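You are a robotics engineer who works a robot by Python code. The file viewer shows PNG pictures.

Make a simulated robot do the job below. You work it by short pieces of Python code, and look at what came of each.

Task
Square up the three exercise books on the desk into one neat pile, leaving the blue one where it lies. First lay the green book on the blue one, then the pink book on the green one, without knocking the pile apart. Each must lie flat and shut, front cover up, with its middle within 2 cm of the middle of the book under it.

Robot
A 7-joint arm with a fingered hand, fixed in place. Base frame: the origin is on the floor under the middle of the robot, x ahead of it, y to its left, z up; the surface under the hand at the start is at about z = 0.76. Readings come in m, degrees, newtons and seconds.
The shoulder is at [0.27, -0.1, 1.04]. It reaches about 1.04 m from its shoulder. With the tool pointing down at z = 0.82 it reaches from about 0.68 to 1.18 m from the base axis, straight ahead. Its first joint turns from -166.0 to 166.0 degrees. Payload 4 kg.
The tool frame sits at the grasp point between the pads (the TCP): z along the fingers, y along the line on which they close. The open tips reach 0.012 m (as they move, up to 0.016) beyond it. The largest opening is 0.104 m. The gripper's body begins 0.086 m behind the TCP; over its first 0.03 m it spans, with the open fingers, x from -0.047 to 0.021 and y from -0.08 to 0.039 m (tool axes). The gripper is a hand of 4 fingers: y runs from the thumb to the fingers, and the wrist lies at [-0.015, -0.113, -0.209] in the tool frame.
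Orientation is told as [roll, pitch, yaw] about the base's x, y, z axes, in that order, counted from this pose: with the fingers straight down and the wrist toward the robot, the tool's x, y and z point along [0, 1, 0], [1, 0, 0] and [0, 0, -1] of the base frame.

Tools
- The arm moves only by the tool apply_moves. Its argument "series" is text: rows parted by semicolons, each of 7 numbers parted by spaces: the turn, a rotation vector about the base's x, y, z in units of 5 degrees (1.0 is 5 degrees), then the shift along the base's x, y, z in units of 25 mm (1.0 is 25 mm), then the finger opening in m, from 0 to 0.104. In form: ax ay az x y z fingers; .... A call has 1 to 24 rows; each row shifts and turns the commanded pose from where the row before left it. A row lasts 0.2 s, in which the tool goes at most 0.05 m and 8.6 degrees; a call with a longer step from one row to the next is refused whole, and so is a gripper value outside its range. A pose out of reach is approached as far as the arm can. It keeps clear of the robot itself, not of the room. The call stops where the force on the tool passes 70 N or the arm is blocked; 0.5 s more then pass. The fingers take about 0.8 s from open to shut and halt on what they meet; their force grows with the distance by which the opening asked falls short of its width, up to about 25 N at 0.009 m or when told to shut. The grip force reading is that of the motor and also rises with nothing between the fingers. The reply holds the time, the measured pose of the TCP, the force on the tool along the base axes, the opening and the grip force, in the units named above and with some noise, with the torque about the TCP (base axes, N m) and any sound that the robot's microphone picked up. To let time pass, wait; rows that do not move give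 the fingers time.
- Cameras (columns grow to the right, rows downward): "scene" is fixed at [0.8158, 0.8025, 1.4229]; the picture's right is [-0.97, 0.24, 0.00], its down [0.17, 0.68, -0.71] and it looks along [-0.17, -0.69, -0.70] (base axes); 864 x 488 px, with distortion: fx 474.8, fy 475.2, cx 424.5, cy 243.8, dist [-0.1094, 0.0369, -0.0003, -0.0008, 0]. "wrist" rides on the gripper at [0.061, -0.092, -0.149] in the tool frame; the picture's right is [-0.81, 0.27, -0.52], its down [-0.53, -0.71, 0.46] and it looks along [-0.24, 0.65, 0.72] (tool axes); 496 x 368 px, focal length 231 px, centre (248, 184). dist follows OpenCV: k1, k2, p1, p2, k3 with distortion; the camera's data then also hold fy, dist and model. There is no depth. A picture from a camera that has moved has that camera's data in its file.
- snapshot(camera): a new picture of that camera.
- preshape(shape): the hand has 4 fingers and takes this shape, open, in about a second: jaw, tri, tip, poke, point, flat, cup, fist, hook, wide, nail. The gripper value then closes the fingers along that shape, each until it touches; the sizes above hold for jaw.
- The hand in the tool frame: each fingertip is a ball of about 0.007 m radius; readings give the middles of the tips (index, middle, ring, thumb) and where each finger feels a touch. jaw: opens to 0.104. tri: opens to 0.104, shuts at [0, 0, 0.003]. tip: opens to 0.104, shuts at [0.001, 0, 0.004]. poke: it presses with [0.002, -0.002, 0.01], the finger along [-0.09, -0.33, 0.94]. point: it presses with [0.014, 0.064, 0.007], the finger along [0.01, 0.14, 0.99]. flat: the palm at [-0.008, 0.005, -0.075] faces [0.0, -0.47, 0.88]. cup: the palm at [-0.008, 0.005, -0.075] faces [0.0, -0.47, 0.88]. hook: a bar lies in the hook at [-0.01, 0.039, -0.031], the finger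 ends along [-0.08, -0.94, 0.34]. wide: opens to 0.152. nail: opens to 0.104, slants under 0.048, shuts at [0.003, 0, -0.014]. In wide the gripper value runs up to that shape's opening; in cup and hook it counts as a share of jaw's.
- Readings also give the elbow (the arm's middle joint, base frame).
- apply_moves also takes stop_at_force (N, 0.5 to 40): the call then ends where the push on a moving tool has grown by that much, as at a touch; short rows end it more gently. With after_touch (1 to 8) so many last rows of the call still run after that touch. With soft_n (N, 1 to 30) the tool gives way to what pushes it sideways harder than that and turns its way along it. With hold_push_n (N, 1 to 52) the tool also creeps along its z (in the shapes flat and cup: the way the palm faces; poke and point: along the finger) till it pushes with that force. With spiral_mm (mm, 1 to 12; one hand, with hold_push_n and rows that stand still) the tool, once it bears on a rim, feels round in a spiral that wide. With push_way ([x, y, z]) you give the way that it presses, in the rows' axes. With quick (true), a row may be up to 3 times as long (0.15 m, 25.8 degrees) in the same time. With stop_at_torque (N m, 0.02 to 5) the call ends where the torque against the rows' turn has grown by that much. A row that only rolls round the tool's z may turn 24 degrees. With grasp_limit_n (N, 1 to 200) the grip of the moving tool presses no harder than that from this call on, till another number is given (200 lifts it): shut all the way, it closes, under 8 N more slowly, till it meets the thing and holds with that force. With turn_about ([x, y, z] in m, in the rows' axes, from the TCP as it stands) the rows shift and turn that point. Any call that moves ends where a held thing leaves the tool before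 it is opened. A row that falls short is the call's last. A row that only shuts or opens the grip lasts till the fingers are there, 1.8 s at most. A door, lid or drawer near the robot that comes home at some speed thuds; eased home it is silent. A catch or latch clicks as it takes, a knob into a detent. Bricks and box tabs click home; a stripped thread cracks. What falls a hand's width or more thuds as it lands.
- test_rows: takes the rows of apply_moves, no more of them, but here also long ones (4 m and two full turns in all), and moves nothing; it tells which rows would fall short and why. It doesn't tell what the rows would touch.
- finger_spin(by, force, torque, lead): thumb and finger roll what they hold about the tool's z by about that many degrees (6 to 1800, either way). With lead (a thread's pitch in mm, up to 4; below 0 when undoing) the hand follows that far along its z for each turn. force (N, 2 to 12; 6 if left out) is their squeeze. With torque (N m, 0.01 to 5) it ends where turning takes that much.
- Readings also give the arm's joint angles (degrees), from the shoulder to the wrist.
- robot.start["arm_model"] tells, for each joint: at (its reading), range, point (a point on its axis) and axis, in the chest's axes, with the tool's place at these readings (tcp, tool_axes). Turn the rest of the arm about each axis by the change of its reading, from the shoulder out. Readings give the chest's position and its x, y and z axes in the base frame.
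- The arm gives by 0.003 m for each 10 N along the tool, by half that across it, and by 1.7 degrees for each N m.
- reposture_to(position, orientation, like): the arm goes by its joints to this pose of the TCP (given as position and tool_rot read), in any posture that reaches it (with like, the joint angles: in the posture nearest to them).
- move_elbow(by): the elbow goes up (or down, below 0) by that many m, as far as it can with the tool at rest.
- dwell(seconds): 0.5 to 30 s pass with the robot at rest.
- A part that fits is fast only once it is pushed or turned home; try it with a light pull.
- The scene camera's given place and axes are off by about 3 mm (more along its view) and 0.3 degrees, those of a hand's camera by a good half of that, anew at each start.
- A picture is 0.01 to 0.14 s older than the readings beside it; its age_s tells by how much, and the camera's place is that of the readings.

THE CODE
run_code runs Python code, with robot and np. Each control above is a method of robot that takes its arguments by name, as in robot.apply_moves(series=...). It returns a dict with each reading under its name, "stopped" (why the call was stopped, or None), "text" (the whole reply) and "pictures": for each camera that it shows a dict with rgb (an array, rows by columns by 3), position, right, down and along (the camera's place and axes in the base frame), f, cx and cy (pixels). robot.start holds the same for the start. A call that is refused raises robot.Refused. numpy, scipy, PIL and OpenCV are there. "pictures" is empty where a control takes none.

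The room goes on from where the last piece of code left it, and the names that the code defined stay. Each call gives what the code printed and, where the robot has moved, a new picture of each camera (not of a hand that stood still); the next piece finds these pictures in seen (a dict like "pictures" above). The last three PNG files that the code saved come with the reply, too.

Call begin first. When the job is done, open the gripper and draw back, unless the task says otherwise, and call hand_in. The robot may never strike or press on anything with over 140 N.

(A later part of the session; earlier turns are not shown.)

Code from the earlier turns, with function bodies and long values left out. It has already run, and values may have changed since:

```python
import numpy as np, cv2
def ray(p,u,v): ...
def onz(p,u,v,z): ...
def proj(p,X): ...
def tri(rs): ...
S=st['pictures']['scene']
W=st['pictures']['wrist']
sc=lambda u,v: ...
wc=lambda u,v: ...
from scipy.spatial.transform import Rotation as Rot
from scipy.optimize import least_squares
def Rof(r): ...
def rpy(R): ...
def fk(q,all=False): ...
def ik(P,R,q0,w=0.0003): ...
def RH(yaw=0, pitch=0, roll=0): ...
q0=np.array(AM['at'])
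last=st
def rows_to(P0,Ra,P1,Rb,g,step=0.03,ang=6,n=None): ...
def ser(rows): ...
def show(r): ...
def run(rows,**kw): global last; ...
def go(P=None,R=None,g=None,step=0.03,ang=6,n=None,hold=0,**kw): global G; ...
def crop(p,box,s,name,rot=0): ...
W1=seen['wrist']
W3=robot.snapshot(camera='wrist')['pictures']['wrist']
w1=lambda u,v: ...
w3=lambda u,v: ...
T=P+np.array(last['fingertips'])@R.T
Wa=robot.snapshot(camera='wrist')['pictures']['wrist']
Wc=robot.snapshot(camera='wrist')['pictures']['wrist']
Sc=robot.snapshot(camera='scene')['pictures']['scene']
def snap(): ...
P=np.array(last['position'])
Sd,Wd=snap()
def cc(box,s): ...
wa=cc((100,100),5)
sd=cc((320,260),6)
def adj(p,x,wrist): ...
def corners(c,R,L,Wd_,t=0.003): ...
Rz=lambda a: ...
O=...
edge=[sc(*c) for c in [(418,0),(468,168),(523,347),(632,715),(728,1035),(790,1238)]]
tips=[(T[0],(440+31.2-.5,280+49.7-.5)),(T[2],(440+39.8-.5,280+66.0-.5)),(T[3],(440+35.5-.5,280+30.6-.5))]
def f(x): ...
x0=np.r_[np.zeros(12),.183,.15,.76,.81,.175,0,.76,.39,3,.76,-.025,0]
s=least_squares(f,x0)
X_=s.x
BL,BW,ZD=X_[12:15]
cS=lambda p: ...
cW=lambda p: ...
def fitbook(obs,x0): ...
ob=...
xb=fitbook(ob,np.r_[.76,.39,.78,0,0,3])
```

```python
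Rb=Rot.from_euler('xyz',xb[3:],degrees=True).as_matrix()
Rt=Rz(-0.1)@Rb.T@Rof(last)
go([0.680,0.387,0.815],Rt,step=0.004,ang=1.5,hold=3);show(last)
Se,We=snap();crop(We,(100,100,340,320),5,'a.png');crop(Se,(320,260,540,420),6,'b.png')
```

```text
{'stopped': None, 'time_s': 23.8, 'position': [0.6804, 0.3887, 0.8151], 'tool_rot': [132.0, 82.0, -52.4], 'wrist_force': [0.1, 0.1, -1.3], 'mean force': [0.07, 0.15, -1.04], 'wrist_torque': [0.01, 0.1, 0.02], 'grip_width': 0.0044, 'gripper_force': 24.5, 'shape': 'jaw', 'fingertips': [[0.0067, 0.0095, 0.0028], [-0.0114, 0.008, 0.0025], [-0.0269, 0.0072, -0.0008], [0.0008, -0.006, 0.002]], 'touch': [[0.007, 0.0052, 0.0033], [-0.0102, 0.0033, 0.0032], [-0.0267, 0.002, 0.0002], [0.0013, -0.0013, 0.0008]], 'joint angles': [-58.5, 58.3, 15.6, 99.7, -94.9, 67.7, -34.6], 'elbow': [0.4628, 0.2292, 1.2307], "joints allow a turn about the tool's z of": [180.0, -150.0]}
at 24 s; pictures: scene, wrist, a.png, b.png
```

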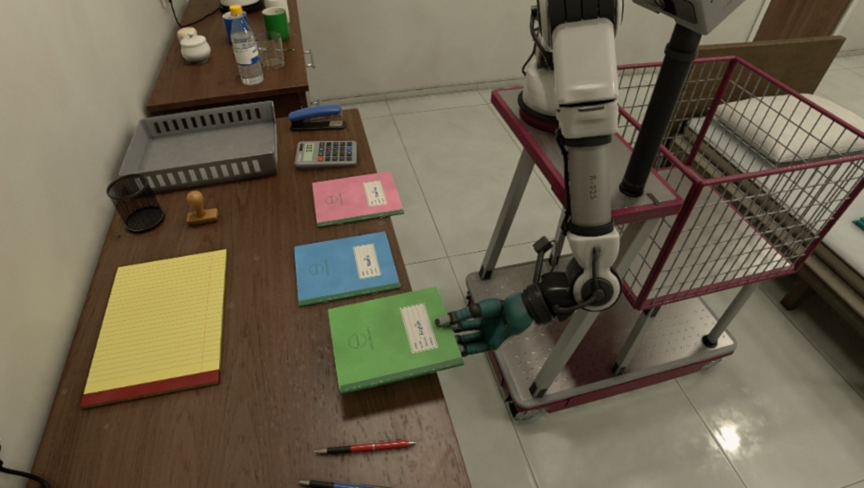

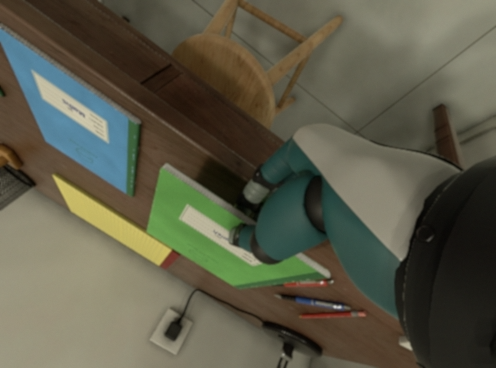

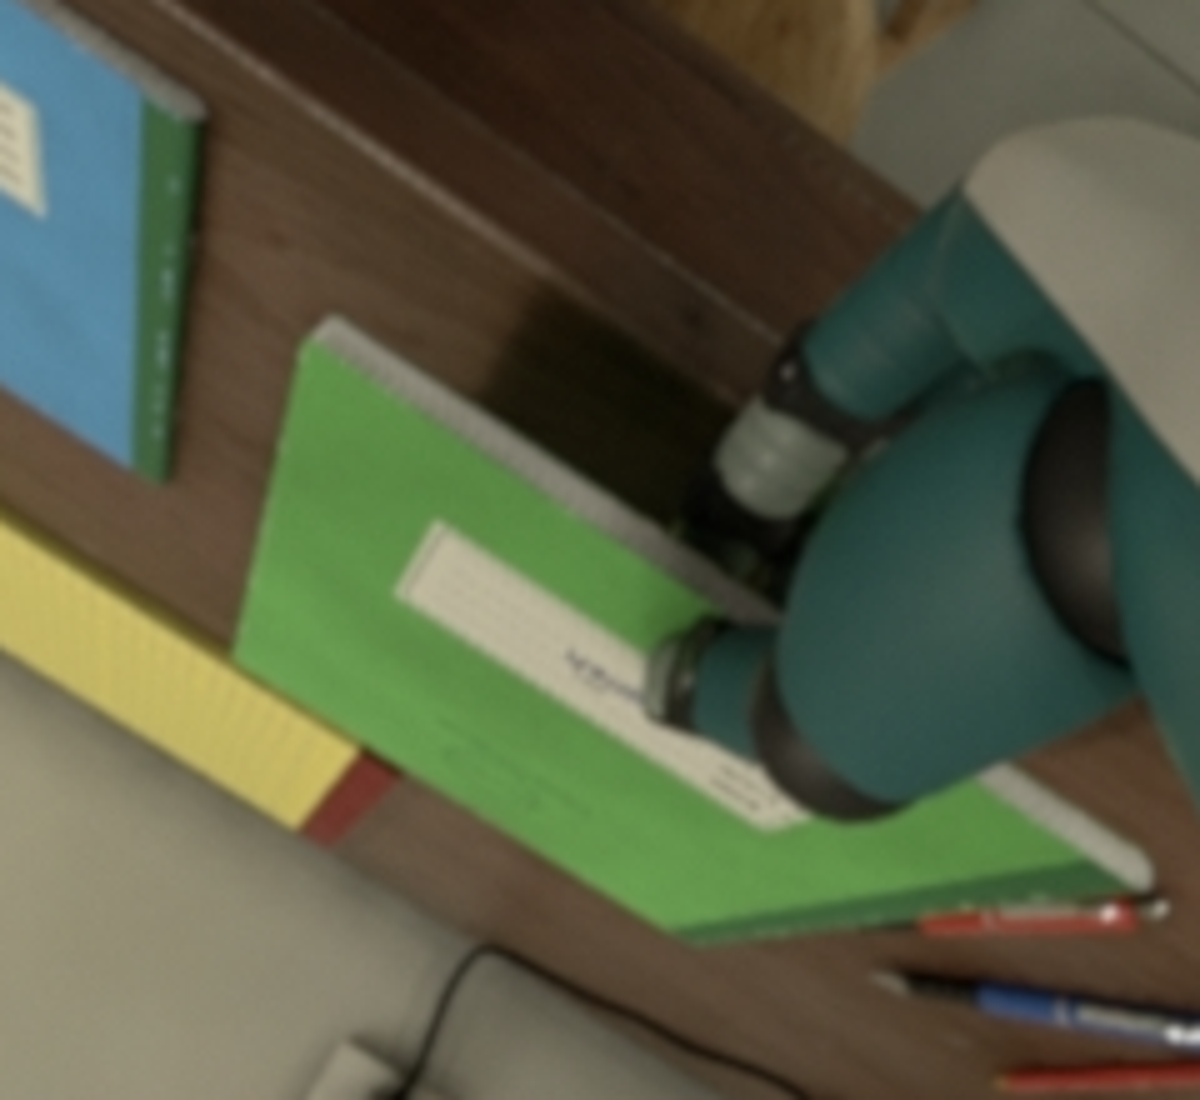

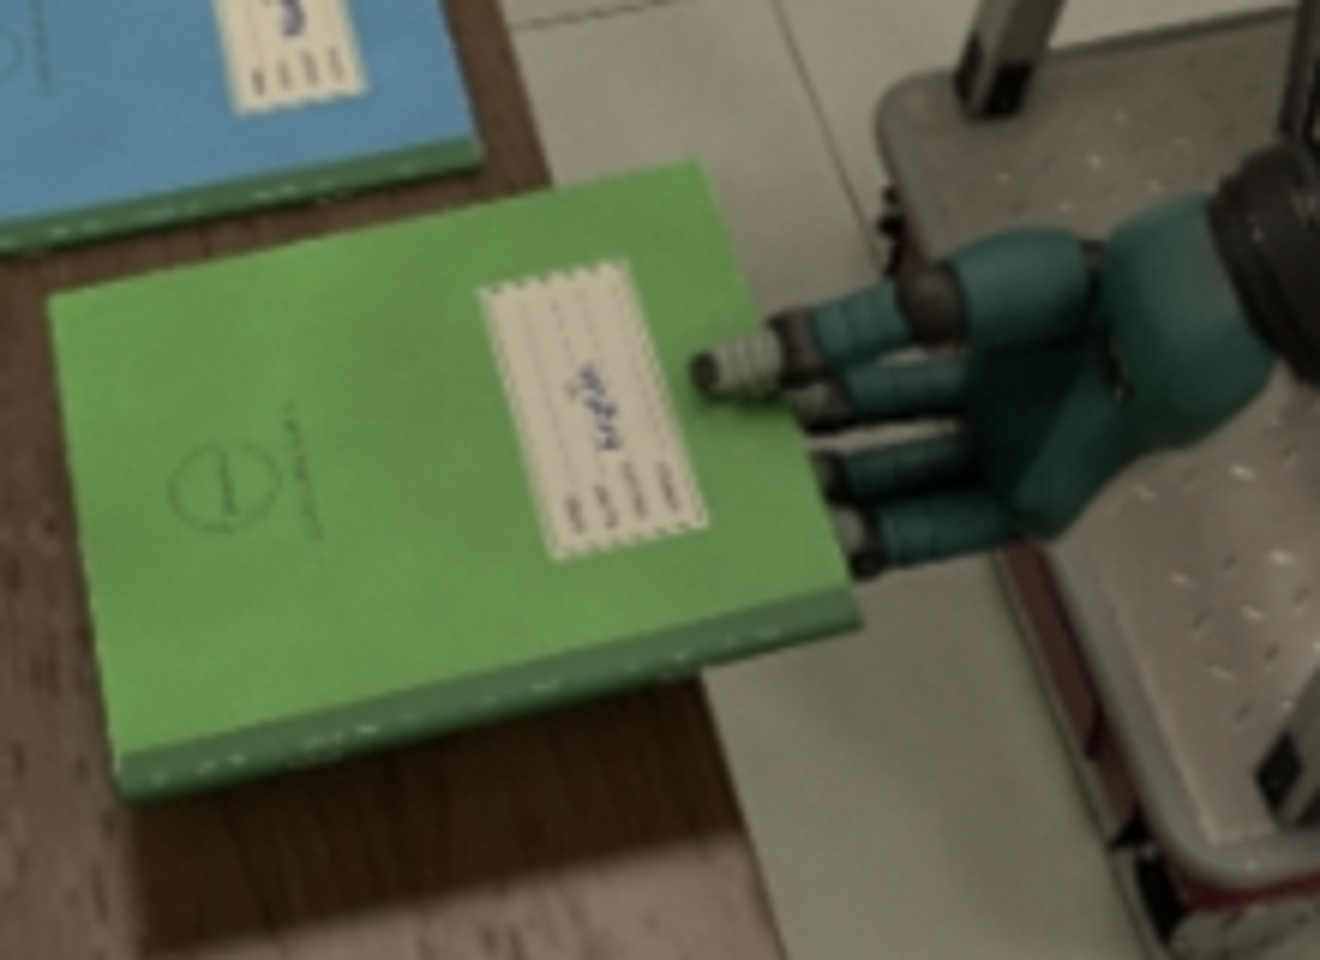

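```python
ob=[(cS(Se),i,sd(*uv)) for i,uv in enumerate([(122,790),(47,299),(698,159),(862,618)])]+[(cW(We),i,wa(*uv)) for i,uv in enumerate([(690,945),(232,657),(304,340),(1143,890)])]
xb=fitbook(ob,np.r_[.76,.39,.81,0,0,0])
P=np.array(last['position']);off=xb[:3]-P;print('offset',off)
Rb=Rot.from_euler('xyz',xb[3:],degrees=True).as_matrix()
Rt=Rz(-0.1)@Rb.T@Rof(last);off2=Rz(-0.1)@Rb.T@off;print(off2)
Pt=np.array([0.680,0.1797-off2[1],0.812])
rows=rows_to(P,Rof(last),Pt,Rt,0,step=0.01)
print(robot.test_rows(series=ser(rows[:24]))['text'])
```

```text
pose [ 0.7559  0.3875  0.8111 -0.6342  1.9323  0.0704] rms 0.5594651372197148
[[0.8465 0.4622 0.8043]
 [0.8467 0.3129 0.8059]
 [0.6652 0.3127 0.812 ]
 [0.6649 0.4619 0.8104]]
offset [ 0.0755 -0.0012 -0.004 ]
[ 0.0756 -0.0014 -0.0014]
every row is in reach
fingertips at the last pose, as now bent (base frame): [[0.684, 0.171, 0.805], [0.685, 0.189, 0.804], [0.683, 0.205, 0.803], [0.682, 0.178, 0.819]]
at 24 s; pictures: scene, wrist
```

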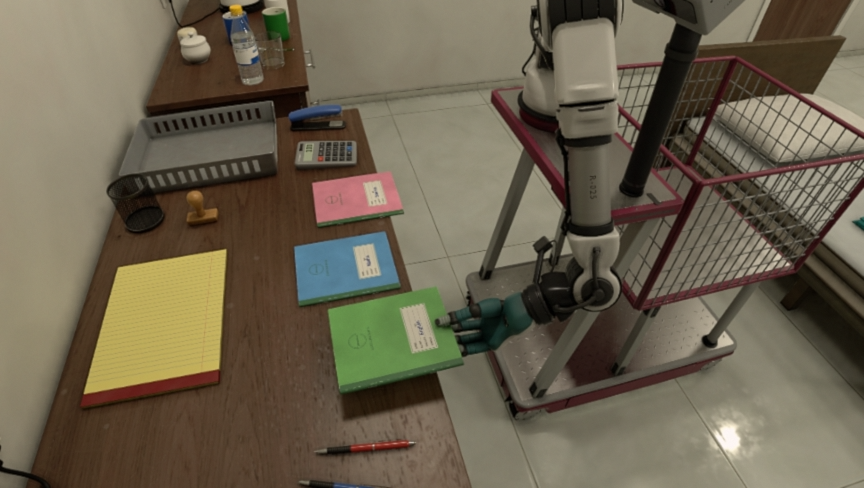

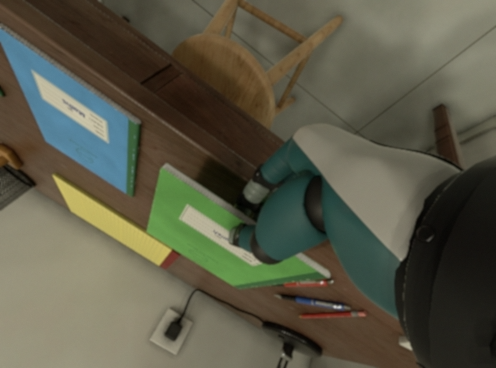

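```python
go(Pt,Rt,step=0.01,hold=2);show(last)
Sf,Wf=snap();crop(Wf,(100,100,340,320),5,'a.png');crop(Sf,(280,190,500,330),6,'b.png')
```

```text
{'stopped': None, 'time_s': 28.6, 'position': [0.6803, 0.1787, 0.813], 'tool_rot': [145.5, 81.0, -39.2], 'wrist_force': [-0.6, -1.3, -1.7], 'mean force': [0.28, 0.16, -1.21], 'wrist_torque': [0.02, 0.06, -0.04], 'grip_width': 0.0045, 'gripper_force': 25.8, 'shape': 'jaw', 'fingertips': [[0.0067, 0.0095, 0.0028], [-0.0114, 0.008, 0.0025], [-0.027, 0.006, 0.0008], [0.0008, -0.006, 0.002]], 'touch': [[0.007, 0.0049, 0.0044], [-0.0102, 0.003, 0.0031], [-0.0275, 0.0015, 0.0015], [0.0012, -0.0006, 0.0006]], 'joint angles': [-50.7, 51.4, 9.4, 132.6, -115.4, 68.8, -5.7], 'elbow': [0.4908, 0.1794, 1.2756], "joints allow a turn about the tool's z of": [80.0, -200.0]}
at 29 s; pictures: scene, wrist, a.png, b.png
```

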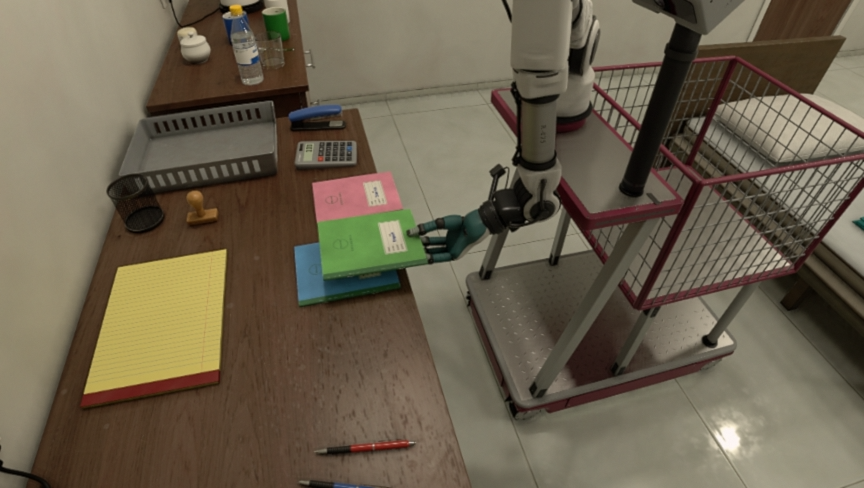

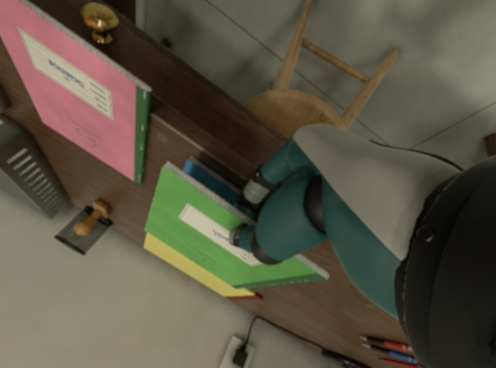

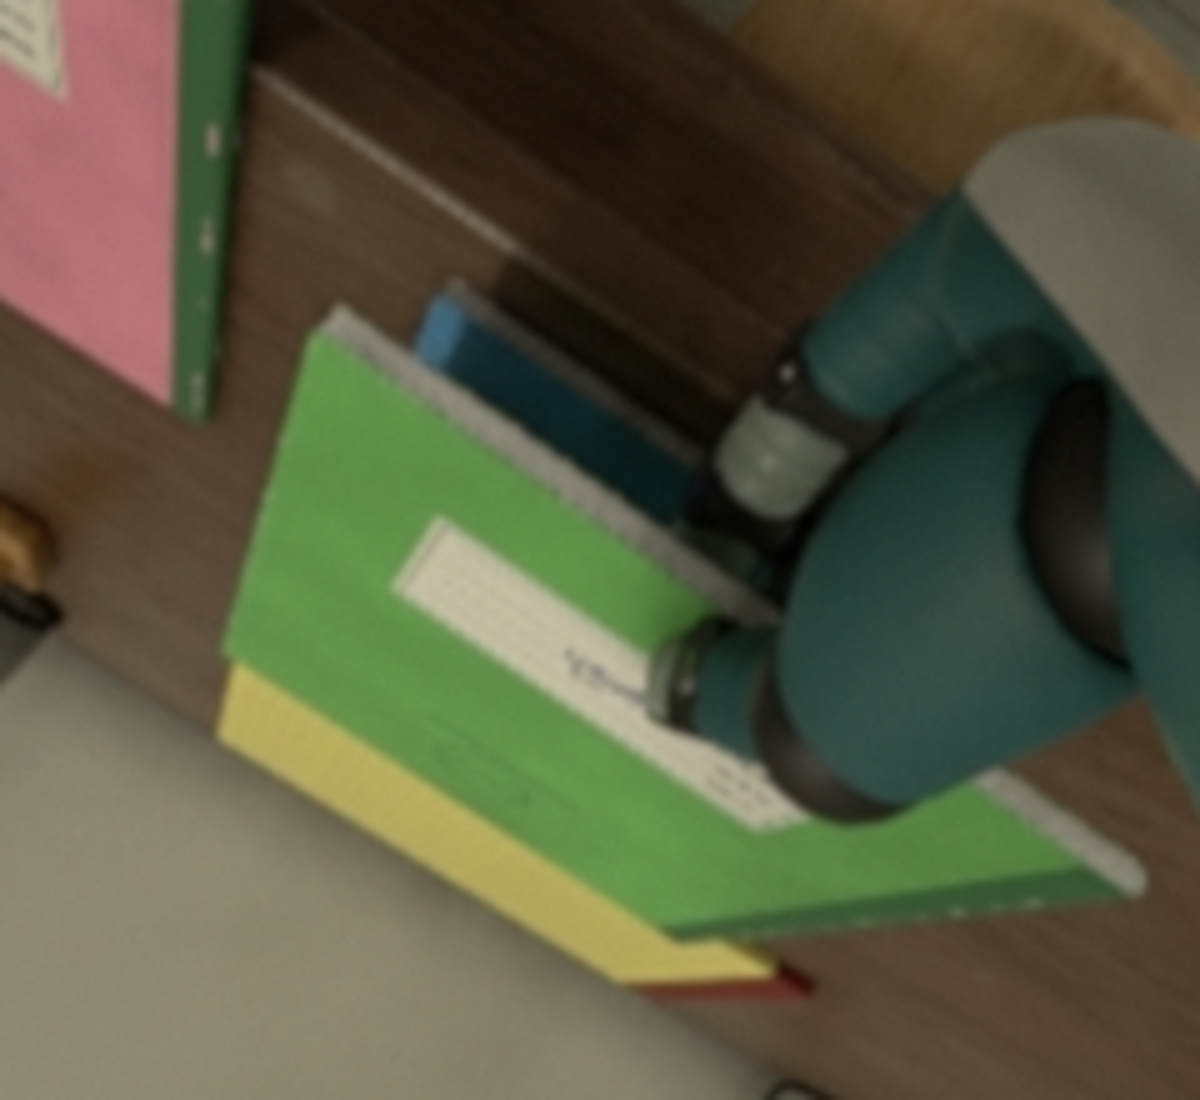

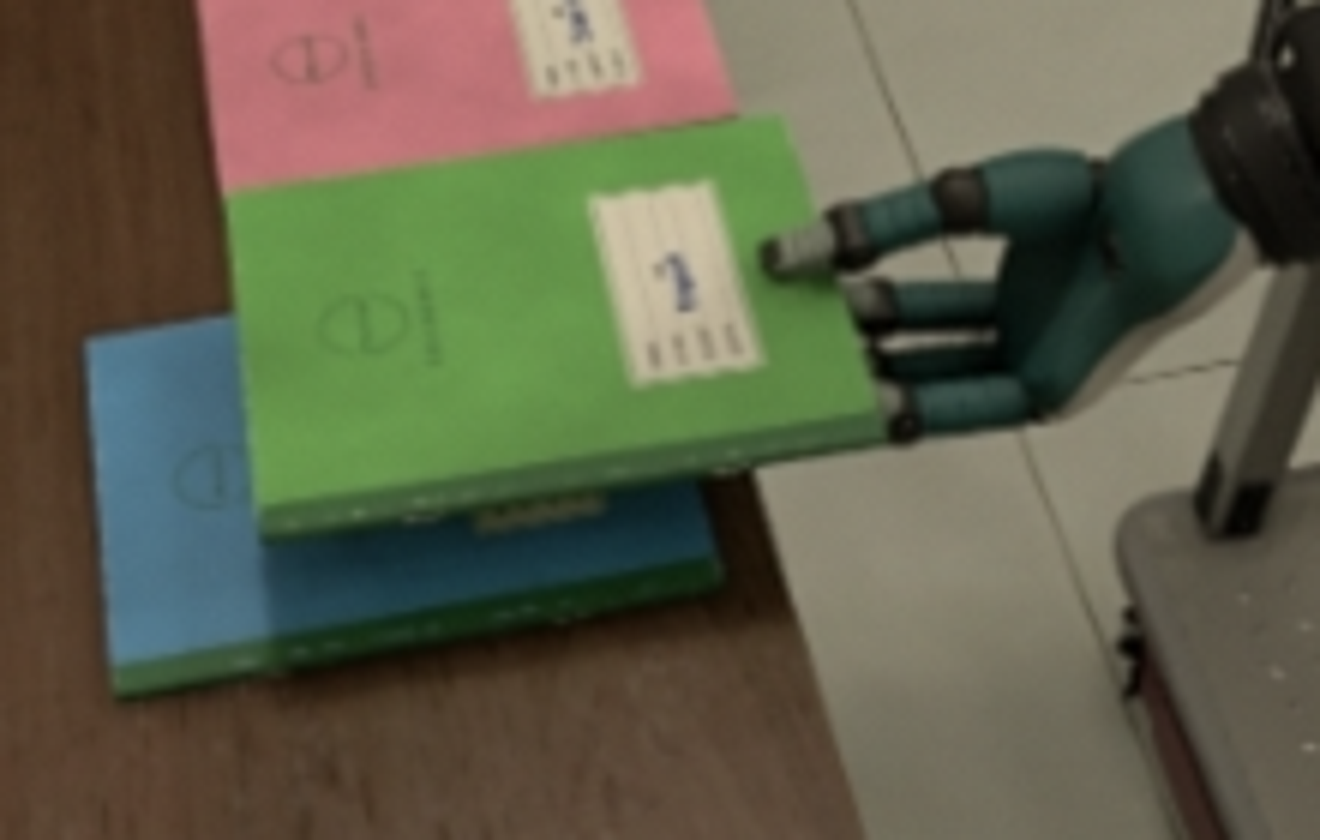

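```python
sf=cc((280,190),6)
ob=[(cS(Sf),i,sf(*uv)) for i,uv in enumerate([(261,533),(226,196),(778,116),(890,432)])]+[(cW(Wf),i,wa(*uv)) for i,uv in enumerate([(682,943),(223,652),(313,333),(1137,897)])]
xb=fitbook(ob,np.r_[.76,.18,.81,0,0,0])
print('blue corner',onz(cW(Wf),*wa(437,298),ZD+.006),corners([.8086,.1797,ZD+.003],Rz(-.1),BL,BW))
P=np.array(last['position']);off=xb[:3]-P
Rb=Rot.from_euler('xyz',xb[3:],degrees=True).as_matrix()
Rt=Rz(-0.1)@Rb.T@Rof(last);off2=Rz(-0.1)@Rb.T@off;print(off,off2)
go([0.679,0.1797-off2[1],0.780],Rt,step=0.005,hold=2);show(last)
Sg,Wg=snap();crop(Wg,(100,100,340,320),5,'a.png');crop(Sg,(280,190,500,330),6,'b.png')
```

```text
pose [ 0.7558  0.1771  0.8136  0.5123 -0.3329 -0.9899] rms 0.5110862181691406
[[0.8479 0.2502 0.8118]
 [0.8454 0.101  0.8105]
 [0.6637 0.1041 0.8094]
 [0.6663 0.2533 0.8108]]
blue corner [0.7183 0.1043 0.7663] [[0.8996 0.2542 0.7663]
 [0.8993 0.1049 0.7663]
 [0.7176 0.1052 0.7663]
 [0.7179 0.2545 0.7663]]
[ 0.0755 -0.0016  0.0006] [ 0.0755 -0.0004  0.0002]
{'stopped': None, 'time_s': 30.5, 'position': [0.6783, 0.1793, 0.7784], 'tool_rot': [141.2, 81.0, -42.4], 'wrist_force': [-0.2, -0.8, -1.8], 'mean force': [0.3, 0.15, -0.96], 'wrist_torque': [-0.01, 0.06, 0.0], 'grip_width': 0.0031, 'gripper_force': 25.2, 'shape': 'jaw', 'fingertips': [[0.0089, 0.0084, 0.0024], [-0.0114, 0.008, 0.0025], [-0.027, 0.006, 0.0008], [0.0016, -0.0069, 0.0024]], 'touch': [[0.009, 0.0044, 0.0043], [-0.0111, 0.0027, 0.0036], [-0.0274, 0.0017, 0.0013], [-0.0001, -0.0021, 0.0011]], 'joint angles': [-51.1, 56.5, 8.8, 130.6, -117.7, 69.9, -3.4], 'elbow': [0.5007, 0.1953, 1.2415], "joints allow a turn about the tool's z of": [80.0, -180.0]}
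at 31 s; pictures: scene, wrist, a.png, b.png
```

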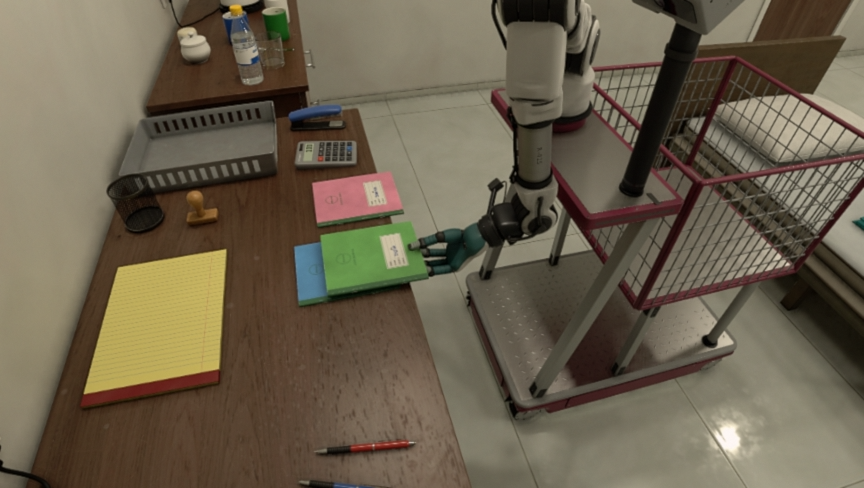

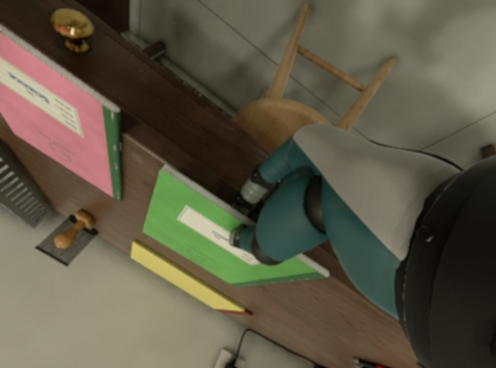

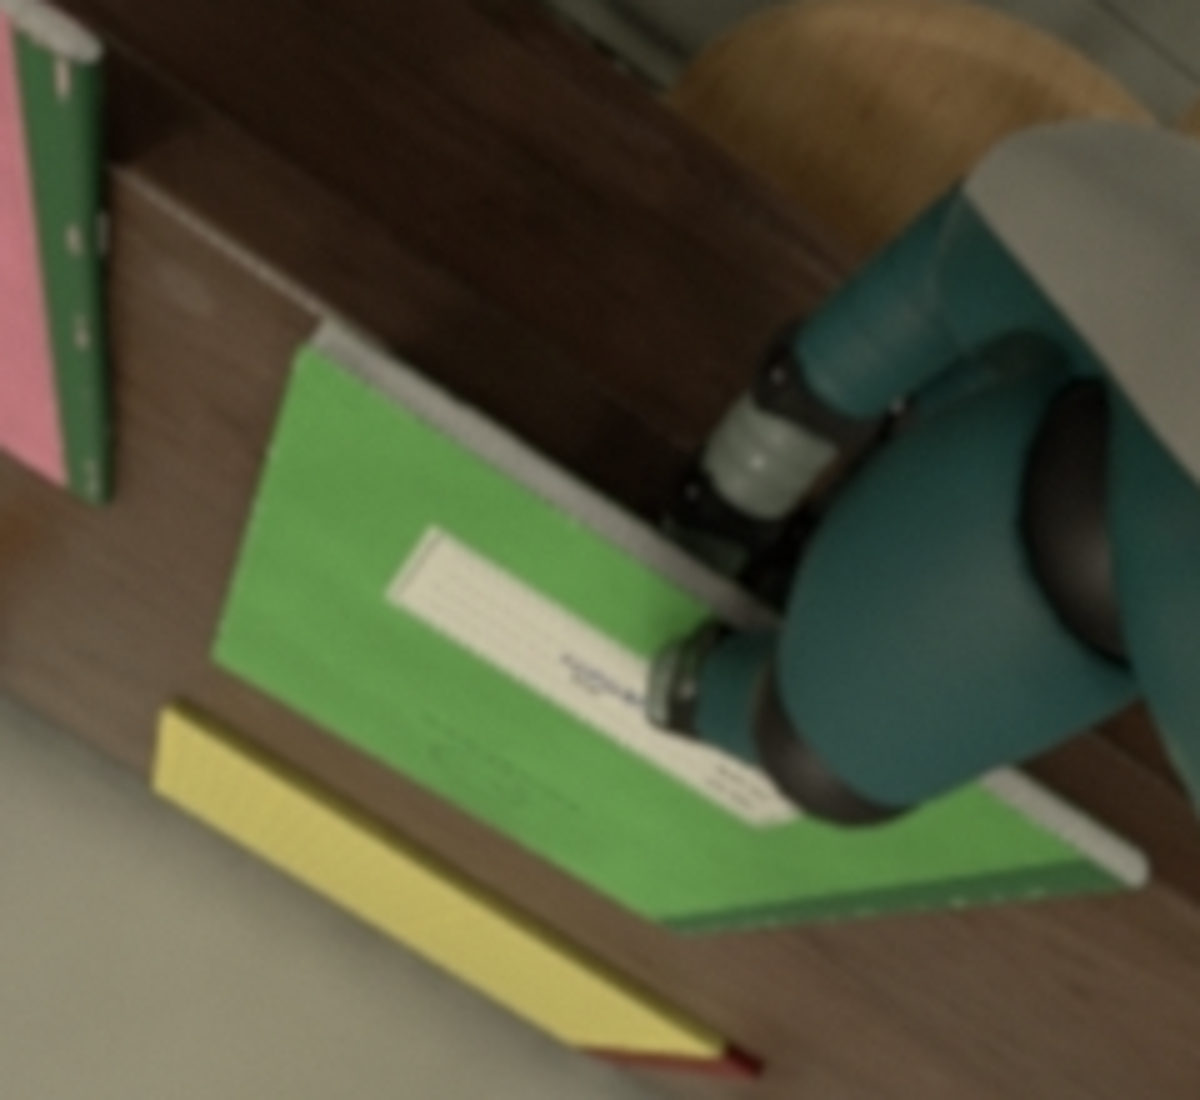

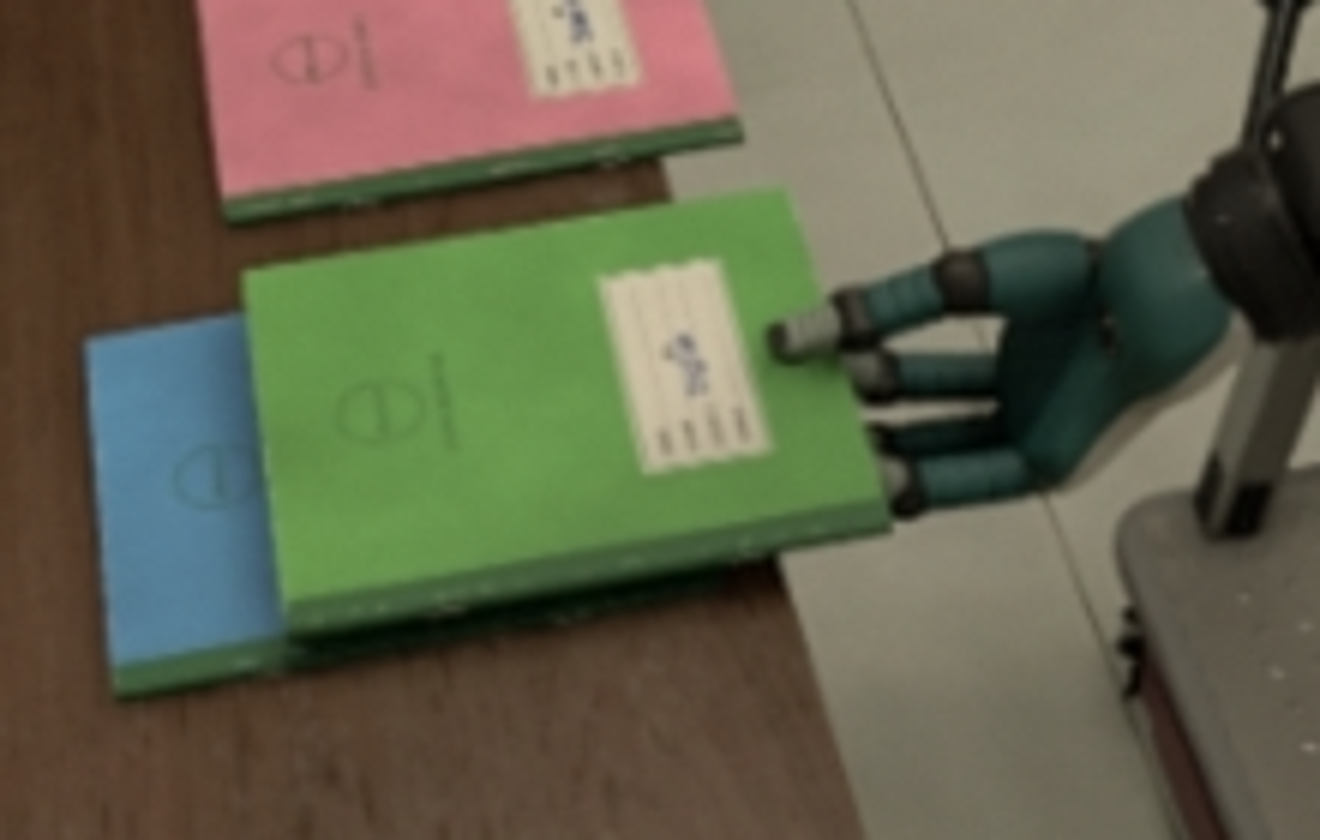

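```python
P=np.array(last['position'])
go(P+[0,0,-0.009],None,step=0.0015,stop_at_force=2.5);show(last)
G=0.028
show(run([[0]*6+[g] for g in (0.0,0.004,0.008,0.012,0.016,0.02,0.024,0.028,0.028,0.028)]))
Sg2,Wg2=snap();crop(Wg2,(100,100,340,320),5,'a.png');crop(Sg2,(280,190,500,330),6,'b.png')
```

```text
{'stopped': None, 'time_s': 32.3, 'position': [0.6794, 0.1816, 0.7709], 'tool_rot': [141.9, 81.2, -41.8], 'wrist_force': [0.0, -0.4, -0.2], 'wrist_torque': [0.05, 0.08, -0.03], 'grip_width': 0.004, 'gripper_force': 25.1, 'shape': 'jaw', 'fingertips': [[0.0092, 0.0078, 0.0024], [-0.0114, 0.008, 0.0025], [-0.027, 0.006, 0.0008], [-0.0001, -0.0074, 0.002]], 'touch': [[0.0092, 0.0044, 0.0028], [-0.0109, 0.0033, 0.0047], [-0.028, 0.0012, 0.0011], [-0.0002, -0.0032, 0.0005]], 'joint angles': [-51.2, 57.7, 8.7, 130.0, -118.1, 70.2, -2.7], 'elbow': [0.5046, 0.2002, 1.2331], "joints allow a turn about the tool's z of": [80.0, -180.0]}
{'stopped': None, 'time_s': 34.8, 'position': [0.6789, 0.1812, 0.7704], 'tool_rot': [141.6, 81.0, -42.0], 'wrist_force': [0.3, -0.5, -0.4], 'mean force': [-0.01, 0.26, -0.2], 'wrist_torque': [-0.02, -0.01, -0.02], 'grip_width': 0.0278, 'gripper_force': 0.0, 'shape': 'jaw', 'fingertips': [[0.0059, 0.021, 0.0045], [-0.0109, 0.0213, 0.0031], [-0.0283, 0.0201, 0.0004], [0.0003, -0.0224, 0.0033]], 'joint angles': [-51.2, 57.9, 8.7, 130.1, -118.0, 70.3, -2.7], 'elbow': [0.5003, 0.1993, 1.2315], "joints allow a turn about the tool's z of": [80.0, -180.0]}
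at 35 s; pictures: scene, wrist, a.png, b.png
```

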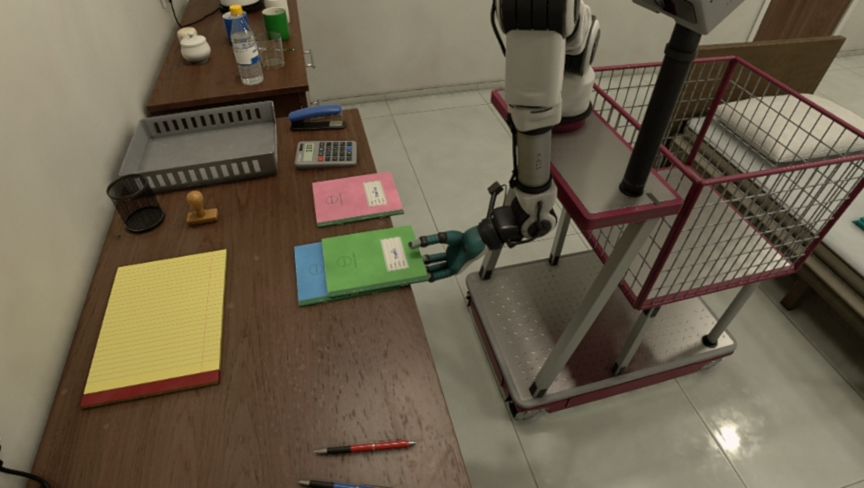

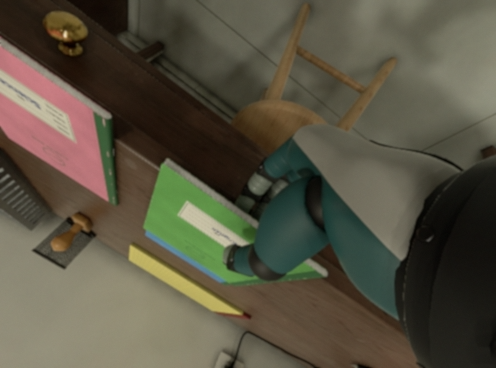

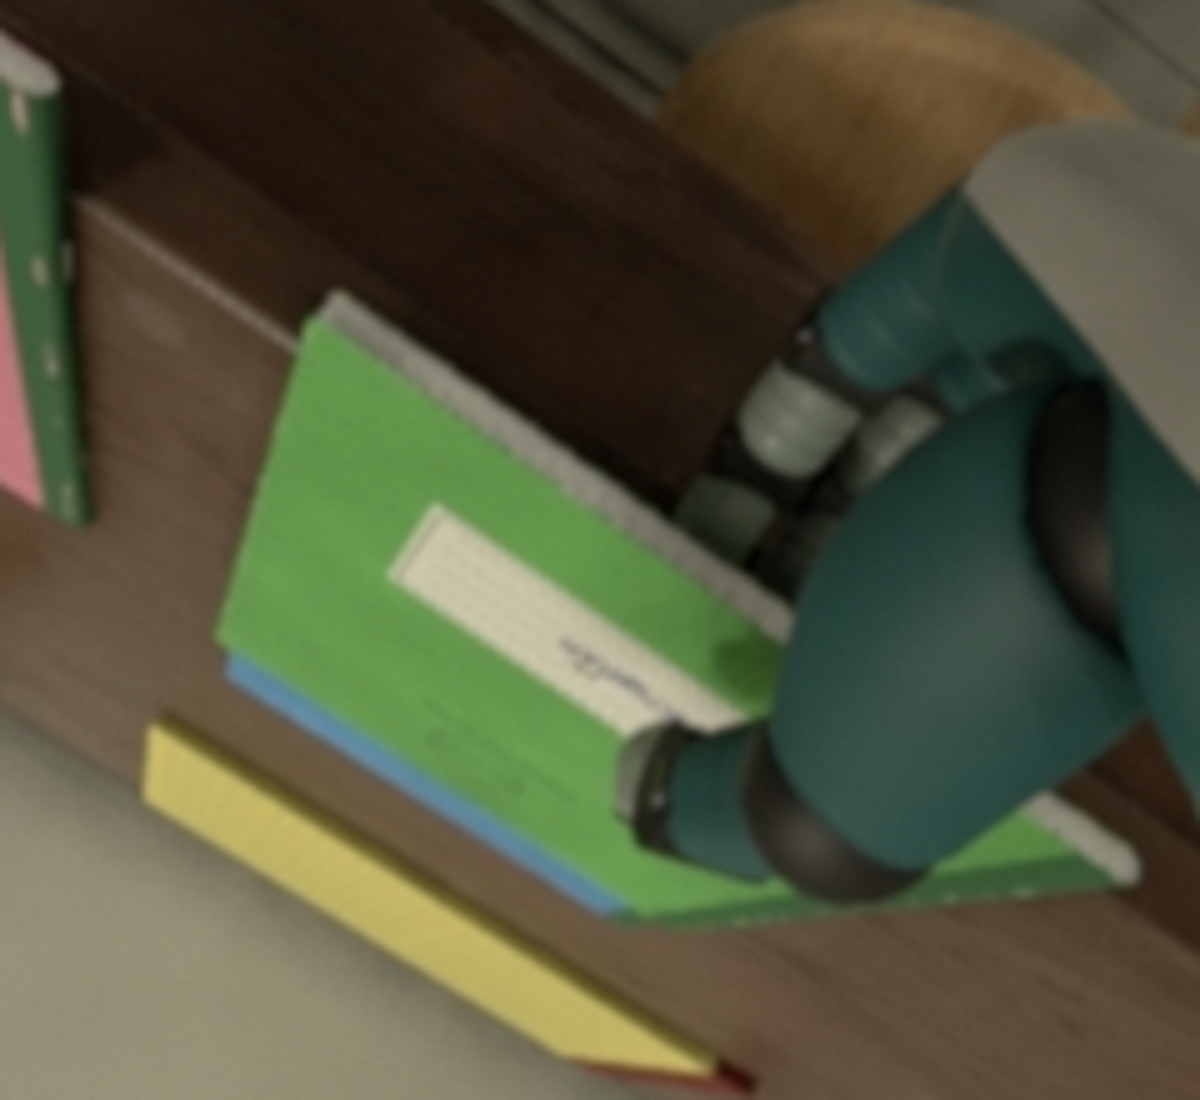

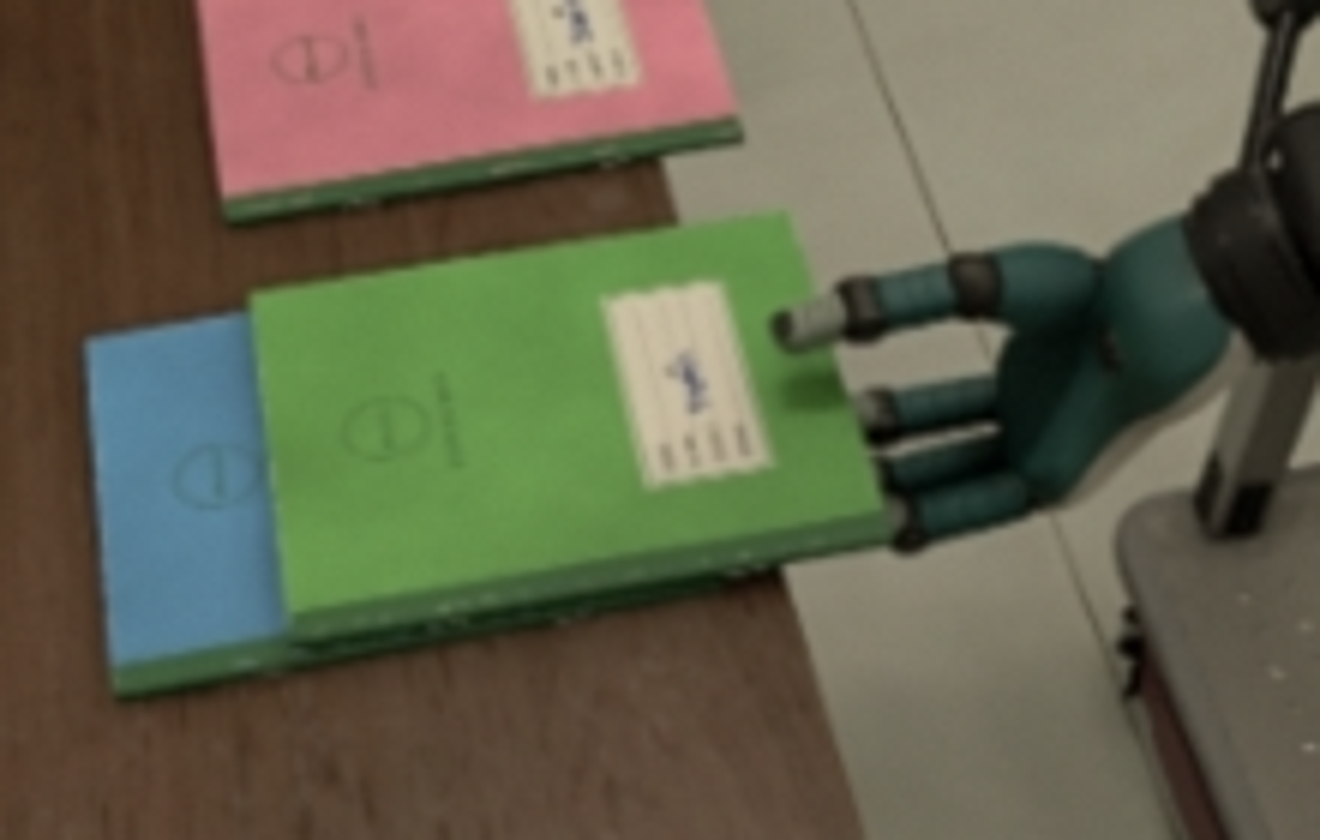

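```python
P=np.array(last['position'])
go([0.635,P[1],P[2]],None,step=0.008)
go([0.635,0.19,0.86],None,step=0.03);show(last)
Wk=robot.snapshot(camera='wrist')['pictures']['wrist'];crop(Wk,(0,0,250,200),5,'a.png')
Rd=np.array([[1,0,0],[0,-1,0],[0,0,-1.]]).T
ti=np.array([0.0067,0.0581,0.0037]);tt=np.array([0.0004,-0.0581,0.0022])
d=Rd@(ti-tt);d/=np.linalg.norm(d)
Rp=Rot.align_vectors([Rz(-0.1)@[0,-1,0]],[d])[0].as_matrix()@Rd
print(Rp@ti,Rp@tt,rpy(Rp))
rows=rows_to(last['position'],Rof(last),[0.635,0.18,0.86],Rp,0.104,ang=7)
print(len(rows),robot.test_rows(series=ser(rows))['text'])
q=np.array(last['joint angles'])
P0=np.array(last['position']);Ra=Rof(last);rv=Rot.from_matrix(Rp@Ra.T).as_rotvec()
for t in np.linspace(0,1,6):
    q,e=ik(P0,Rot.from_rotvec(rv*t).as_matrix()@Ra,q);print(q.round(0),round(e,4),fk(q,True)[2][5])
```

```text
{'stopped': None, 'time_s': 37.5, 'position': [0.6345, 0.1881, 0.8598], 'tool_rot': [141.2, 81.2, -42.4], 'wrist_force': [0.5, 0.5, -0.5], 'wrist_torque': [0.0, 0.0, 0.01], 'grip_width': 0.0278, 'gripper_force': 0.1, 'shape': 'jaw', 'fingertips': [[0.0059, 0.021, 0.0045], [-0.0109, 0.0213, 0.0031], [-0.0283, 0.0201, 0.0004], [0.0003, -0.0224, 0.0033]], 'joint angles': [-53.9, 44.0, 13.5, 137.2, -108.0, 69.2, -9.2], 'elbow': [0.453, 0.1662, 1.3207], "joints allow a turn about the tool's z of": [30.0, -160.0]}
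[ 0.0034 -0.0584 -0.0029] [ 0.0036  0.058  -0.0029] [  0.0194  -0.7385 -93.2034]
18 every row is in reach
fingertips at the last pose, as now bent (base frame): [[0.64, 0.16, 0.856], [0.623, 0.161, 0.856], [0.606, 0.162, 0.86], [0.636, 0.204, 0.856]]
[ -54.   44.   14.  137. -108.   69.   -9.] 0.0 [0.4153 0.2264 0.9455]
[ -48.   35.   14.  140. -107.   51.  -36.] 0.0004 [0.4412 0.2075 0.9982]
[-39.  29.  18. 137. -87.  38. -80.] 0.0009 [0.4833 0.2075 1.0432]
[ -24.   31.   32.  129.  -61.   45. -128.] 0.0008 [0.5341 0.2265 1.0727]
[ -18.   37.   39.  119.  -48.   62. -160.] 0.0004 [0.5846 0.261  1.0814]
[  -7.   56.   61.  108.  -55.   94. -172.] 0.0008 [0.6258 0.3048 1.0676]
at 37 s; pictures: scene, wrist, a.png
```

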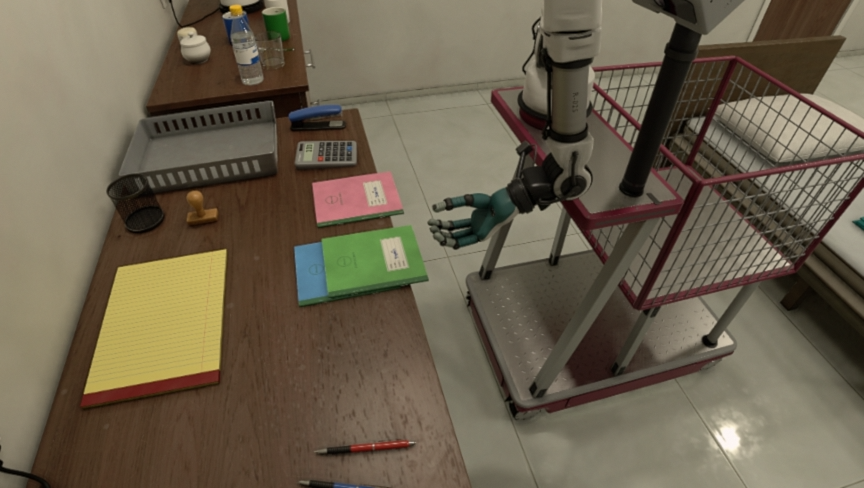

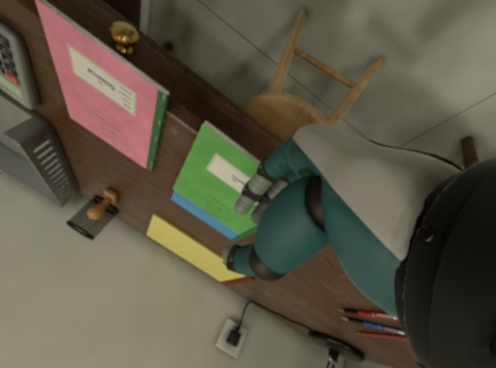

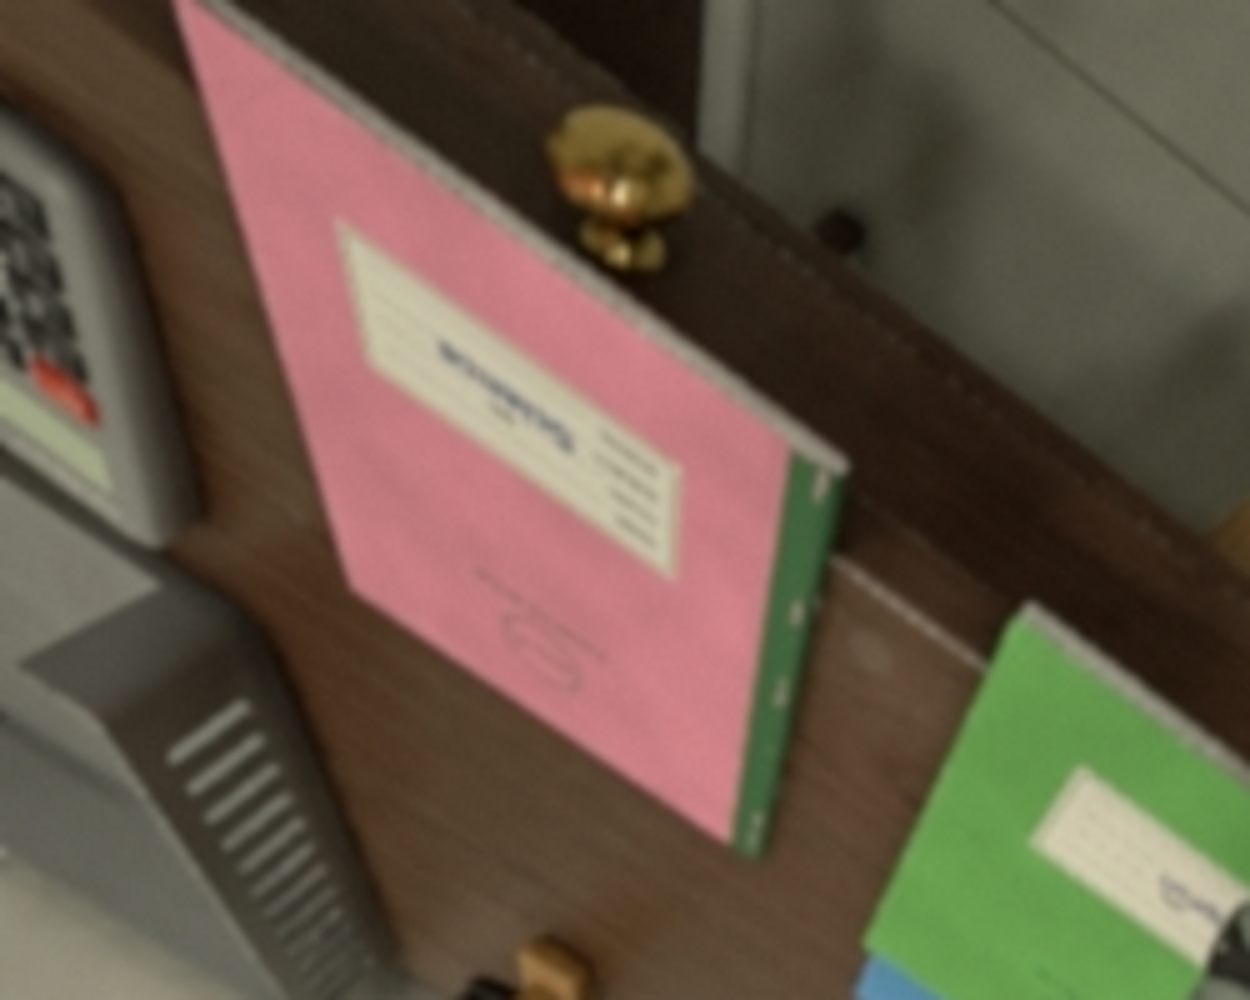

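```python
print('knob head',tri([ray(cW(Wk),620/5-.5,165/5-.5),ray(cW(Wg2),66,25),ray(cW(Wf),100,16),ray(cW(Wg),72,23)]))
print('knob foot',tri([ray(cW(Wk),622/5-.5,248/5-.5),ray(cW(Wg2),71,48),ray(cW(Wf),103,38),ray(cW(Wg),77,45)]))
qn=np.array(last['joint angles'])
def Rside(pitch):
    c,s=np.cos(np.radians(pitch)),np.sin(np.radians(pitch))
    return np.array([[-s,0,-c],[0,1,0],[c,0,-s]]).T
for nm,R in [('m90',Rside(90)),('m97',Rside(97)),('m30',Rside(30)),('m45',Rside(45)),('p',Rp)]:
    for x in (0.64,0.71):
        for seed in (qn,q0,np.array([-40,30,0,110,90,-50,0])):
            q,e=ik(np.array([x,.18,.774]),R,seed);print(nm,x,q.round(0),round(e,3),fk(q,True)[2][3])
```

```text
knob head (array([ 0.7099, -0.0639,  0.6833]), [np.float64(0.0010604941336238966), np.float64(0.0009346608984039588), np.float64(0.0005997315102338916), np.float64(0.0011759777621351724)])
knob foot (array([ 0.7356, -0.0641,  0.6827]), [np.float64(0.001154607416994058), np.float64(0.0005553241402836346), np.float64(0.0009675812652044628), np.float64(0.0014317570355617643)])
m90 0.64 [  5.  45.  34. 128. -87. -12.  16.] 0.001 [ 0.596  -0.1061  1.3145]
m90 0.64 [-17.  40.   7. 128. -84. -30.  20.] 0.001 [ 0.5563 -0.0049  1.3412]
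m90 0.64 [ 16.  52.  47. 128.   7.  -0. -83.] 0.001 [ 0.617  -0.167   1.2781]
m90 0.71 [  -7.   44.   16.  117. -106.  -25.   38.] 0.001 [ 0.5894 -0.0475  1.3175]
m90 0.71 [ -13.   43.    9.  117. -102.  -29.   36.] 0.001 [ 0.5806 -0.022   1.3214]
m90 0.71 [ 14.  53.  43. 117.  17.  10. -94.] 0.001 [ 0.6234 -0.1561  1.2715]
m97 0.64 [ 28.  69.  65. 124. -71.  21.  -9.] 0.001 [ 0.6431 -0.2542  1.1765]
m97 0.64 [ -13.   41.   11.  124. -101.  -30.   38.] 0.001 [ 0.5713 -0.0212  1.3312]
m97 0.64 [ 15.  53.  45. 124.  18.   9. -90.] 0.001 [ 0.6203 -0.1627  1.2745]
m97 0.71 [ -12.   45.    8.  113. -114.  -34.   51.] 0.001 [ 0.5902 -0.0227  1.3108]
m97 0.71 [ -15.   45.    5.  113. -112.  -36.   50.] 0.001 [ 0.5862 -0.0108  1.3117]
m97 0.71 [  9.  52.  37. 113.  28.  20. -99.] 0.001 [ 0.624  -0.133   1.2752]
m30 0.64 [ -95.   79.  -45.  147. -164.   84.  165.] 0.128 [0.2654 0.3236 1.0897]
m30 0.64 [ -97.   82.  -47.  147. -164.   83.  168.] 0.127 [0.2498 0.3249 1.0719]
m30 0.64 [-67.  59. -23. 147.   6. -87. -48.] 0.108 [0.4367 0.2468 1.2241]
m30 0.71 [  40.  118.   80.  140. -164.   68.  -12.] 0.136 [ 0.5811 -0.3066  0.8346]
m30 0.71 [  40.  118.   80.  140. -164.   68.  -12.] 0.136 [ 0.581  -0.3067  0.8346]
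m30 0.71 [-58.  57. -26. 141.  -7. -83. -49.] 0.001 [0.487  0.2092 1.2384]
m45 0.64 [  30.   96.   71.  147. -164.   72.   25.] 0.022 [ 0.6545 -0.2756  0.9848]
m45 0.64 [  29.   94.   70.  147. -164.   72.   28.] 0.023 [ 0.658  -0.2717  0.9991]
m45 0.64 [-46.  46. -11. 147. -12. -68. -52.] 0.022 [0.5051 0.1354 1.3069]
m45 0.71 [  30.   86.   68.  139. -164.   58.   31.] 0.001 [ 0.6556 -0.2808  1.0564]
m45 0.71 [  30.   85.   67.  138. -164.   58.   32.] 0.005 [ 0.6565 -0.2781  1.0635]
m45 0.71 [-41.  46. -13. 139. -20. -62. -50.] 0.001 [0.5289 0.1106 1.3056]
p 0.64 [  -8.   65.   56.  108.  -63.   90. -168.] 0.001 [ 0.6558 -0.0117  1.1991]
p 0.64 [-51.  47.  -5. 108. -23.  59. 158.] 0.001 [0.4836 0.1601 1.302 ]
p 0.64 [-33.  48.  20. 108. 140. -67.  -7.] 0.0 [0.5513 0.0971 1.2928]
p 0.71 [   0.   80.   72.   98.  -77.  108. -172.] 0.003 [ 0.6907 -0.0622  1.1003]
p 0.71 [-46.  50.  -5.  98. -25.  63. 153.] 0.001 [0.5179 0.1517 1.279 ]
p 0.71 [-29.  52.  19.  98. 138. -71. -14.] 0.0 [0.5766 0.0868 1.2704]
at 37 s; pictures: none, as the robot has not moved
```

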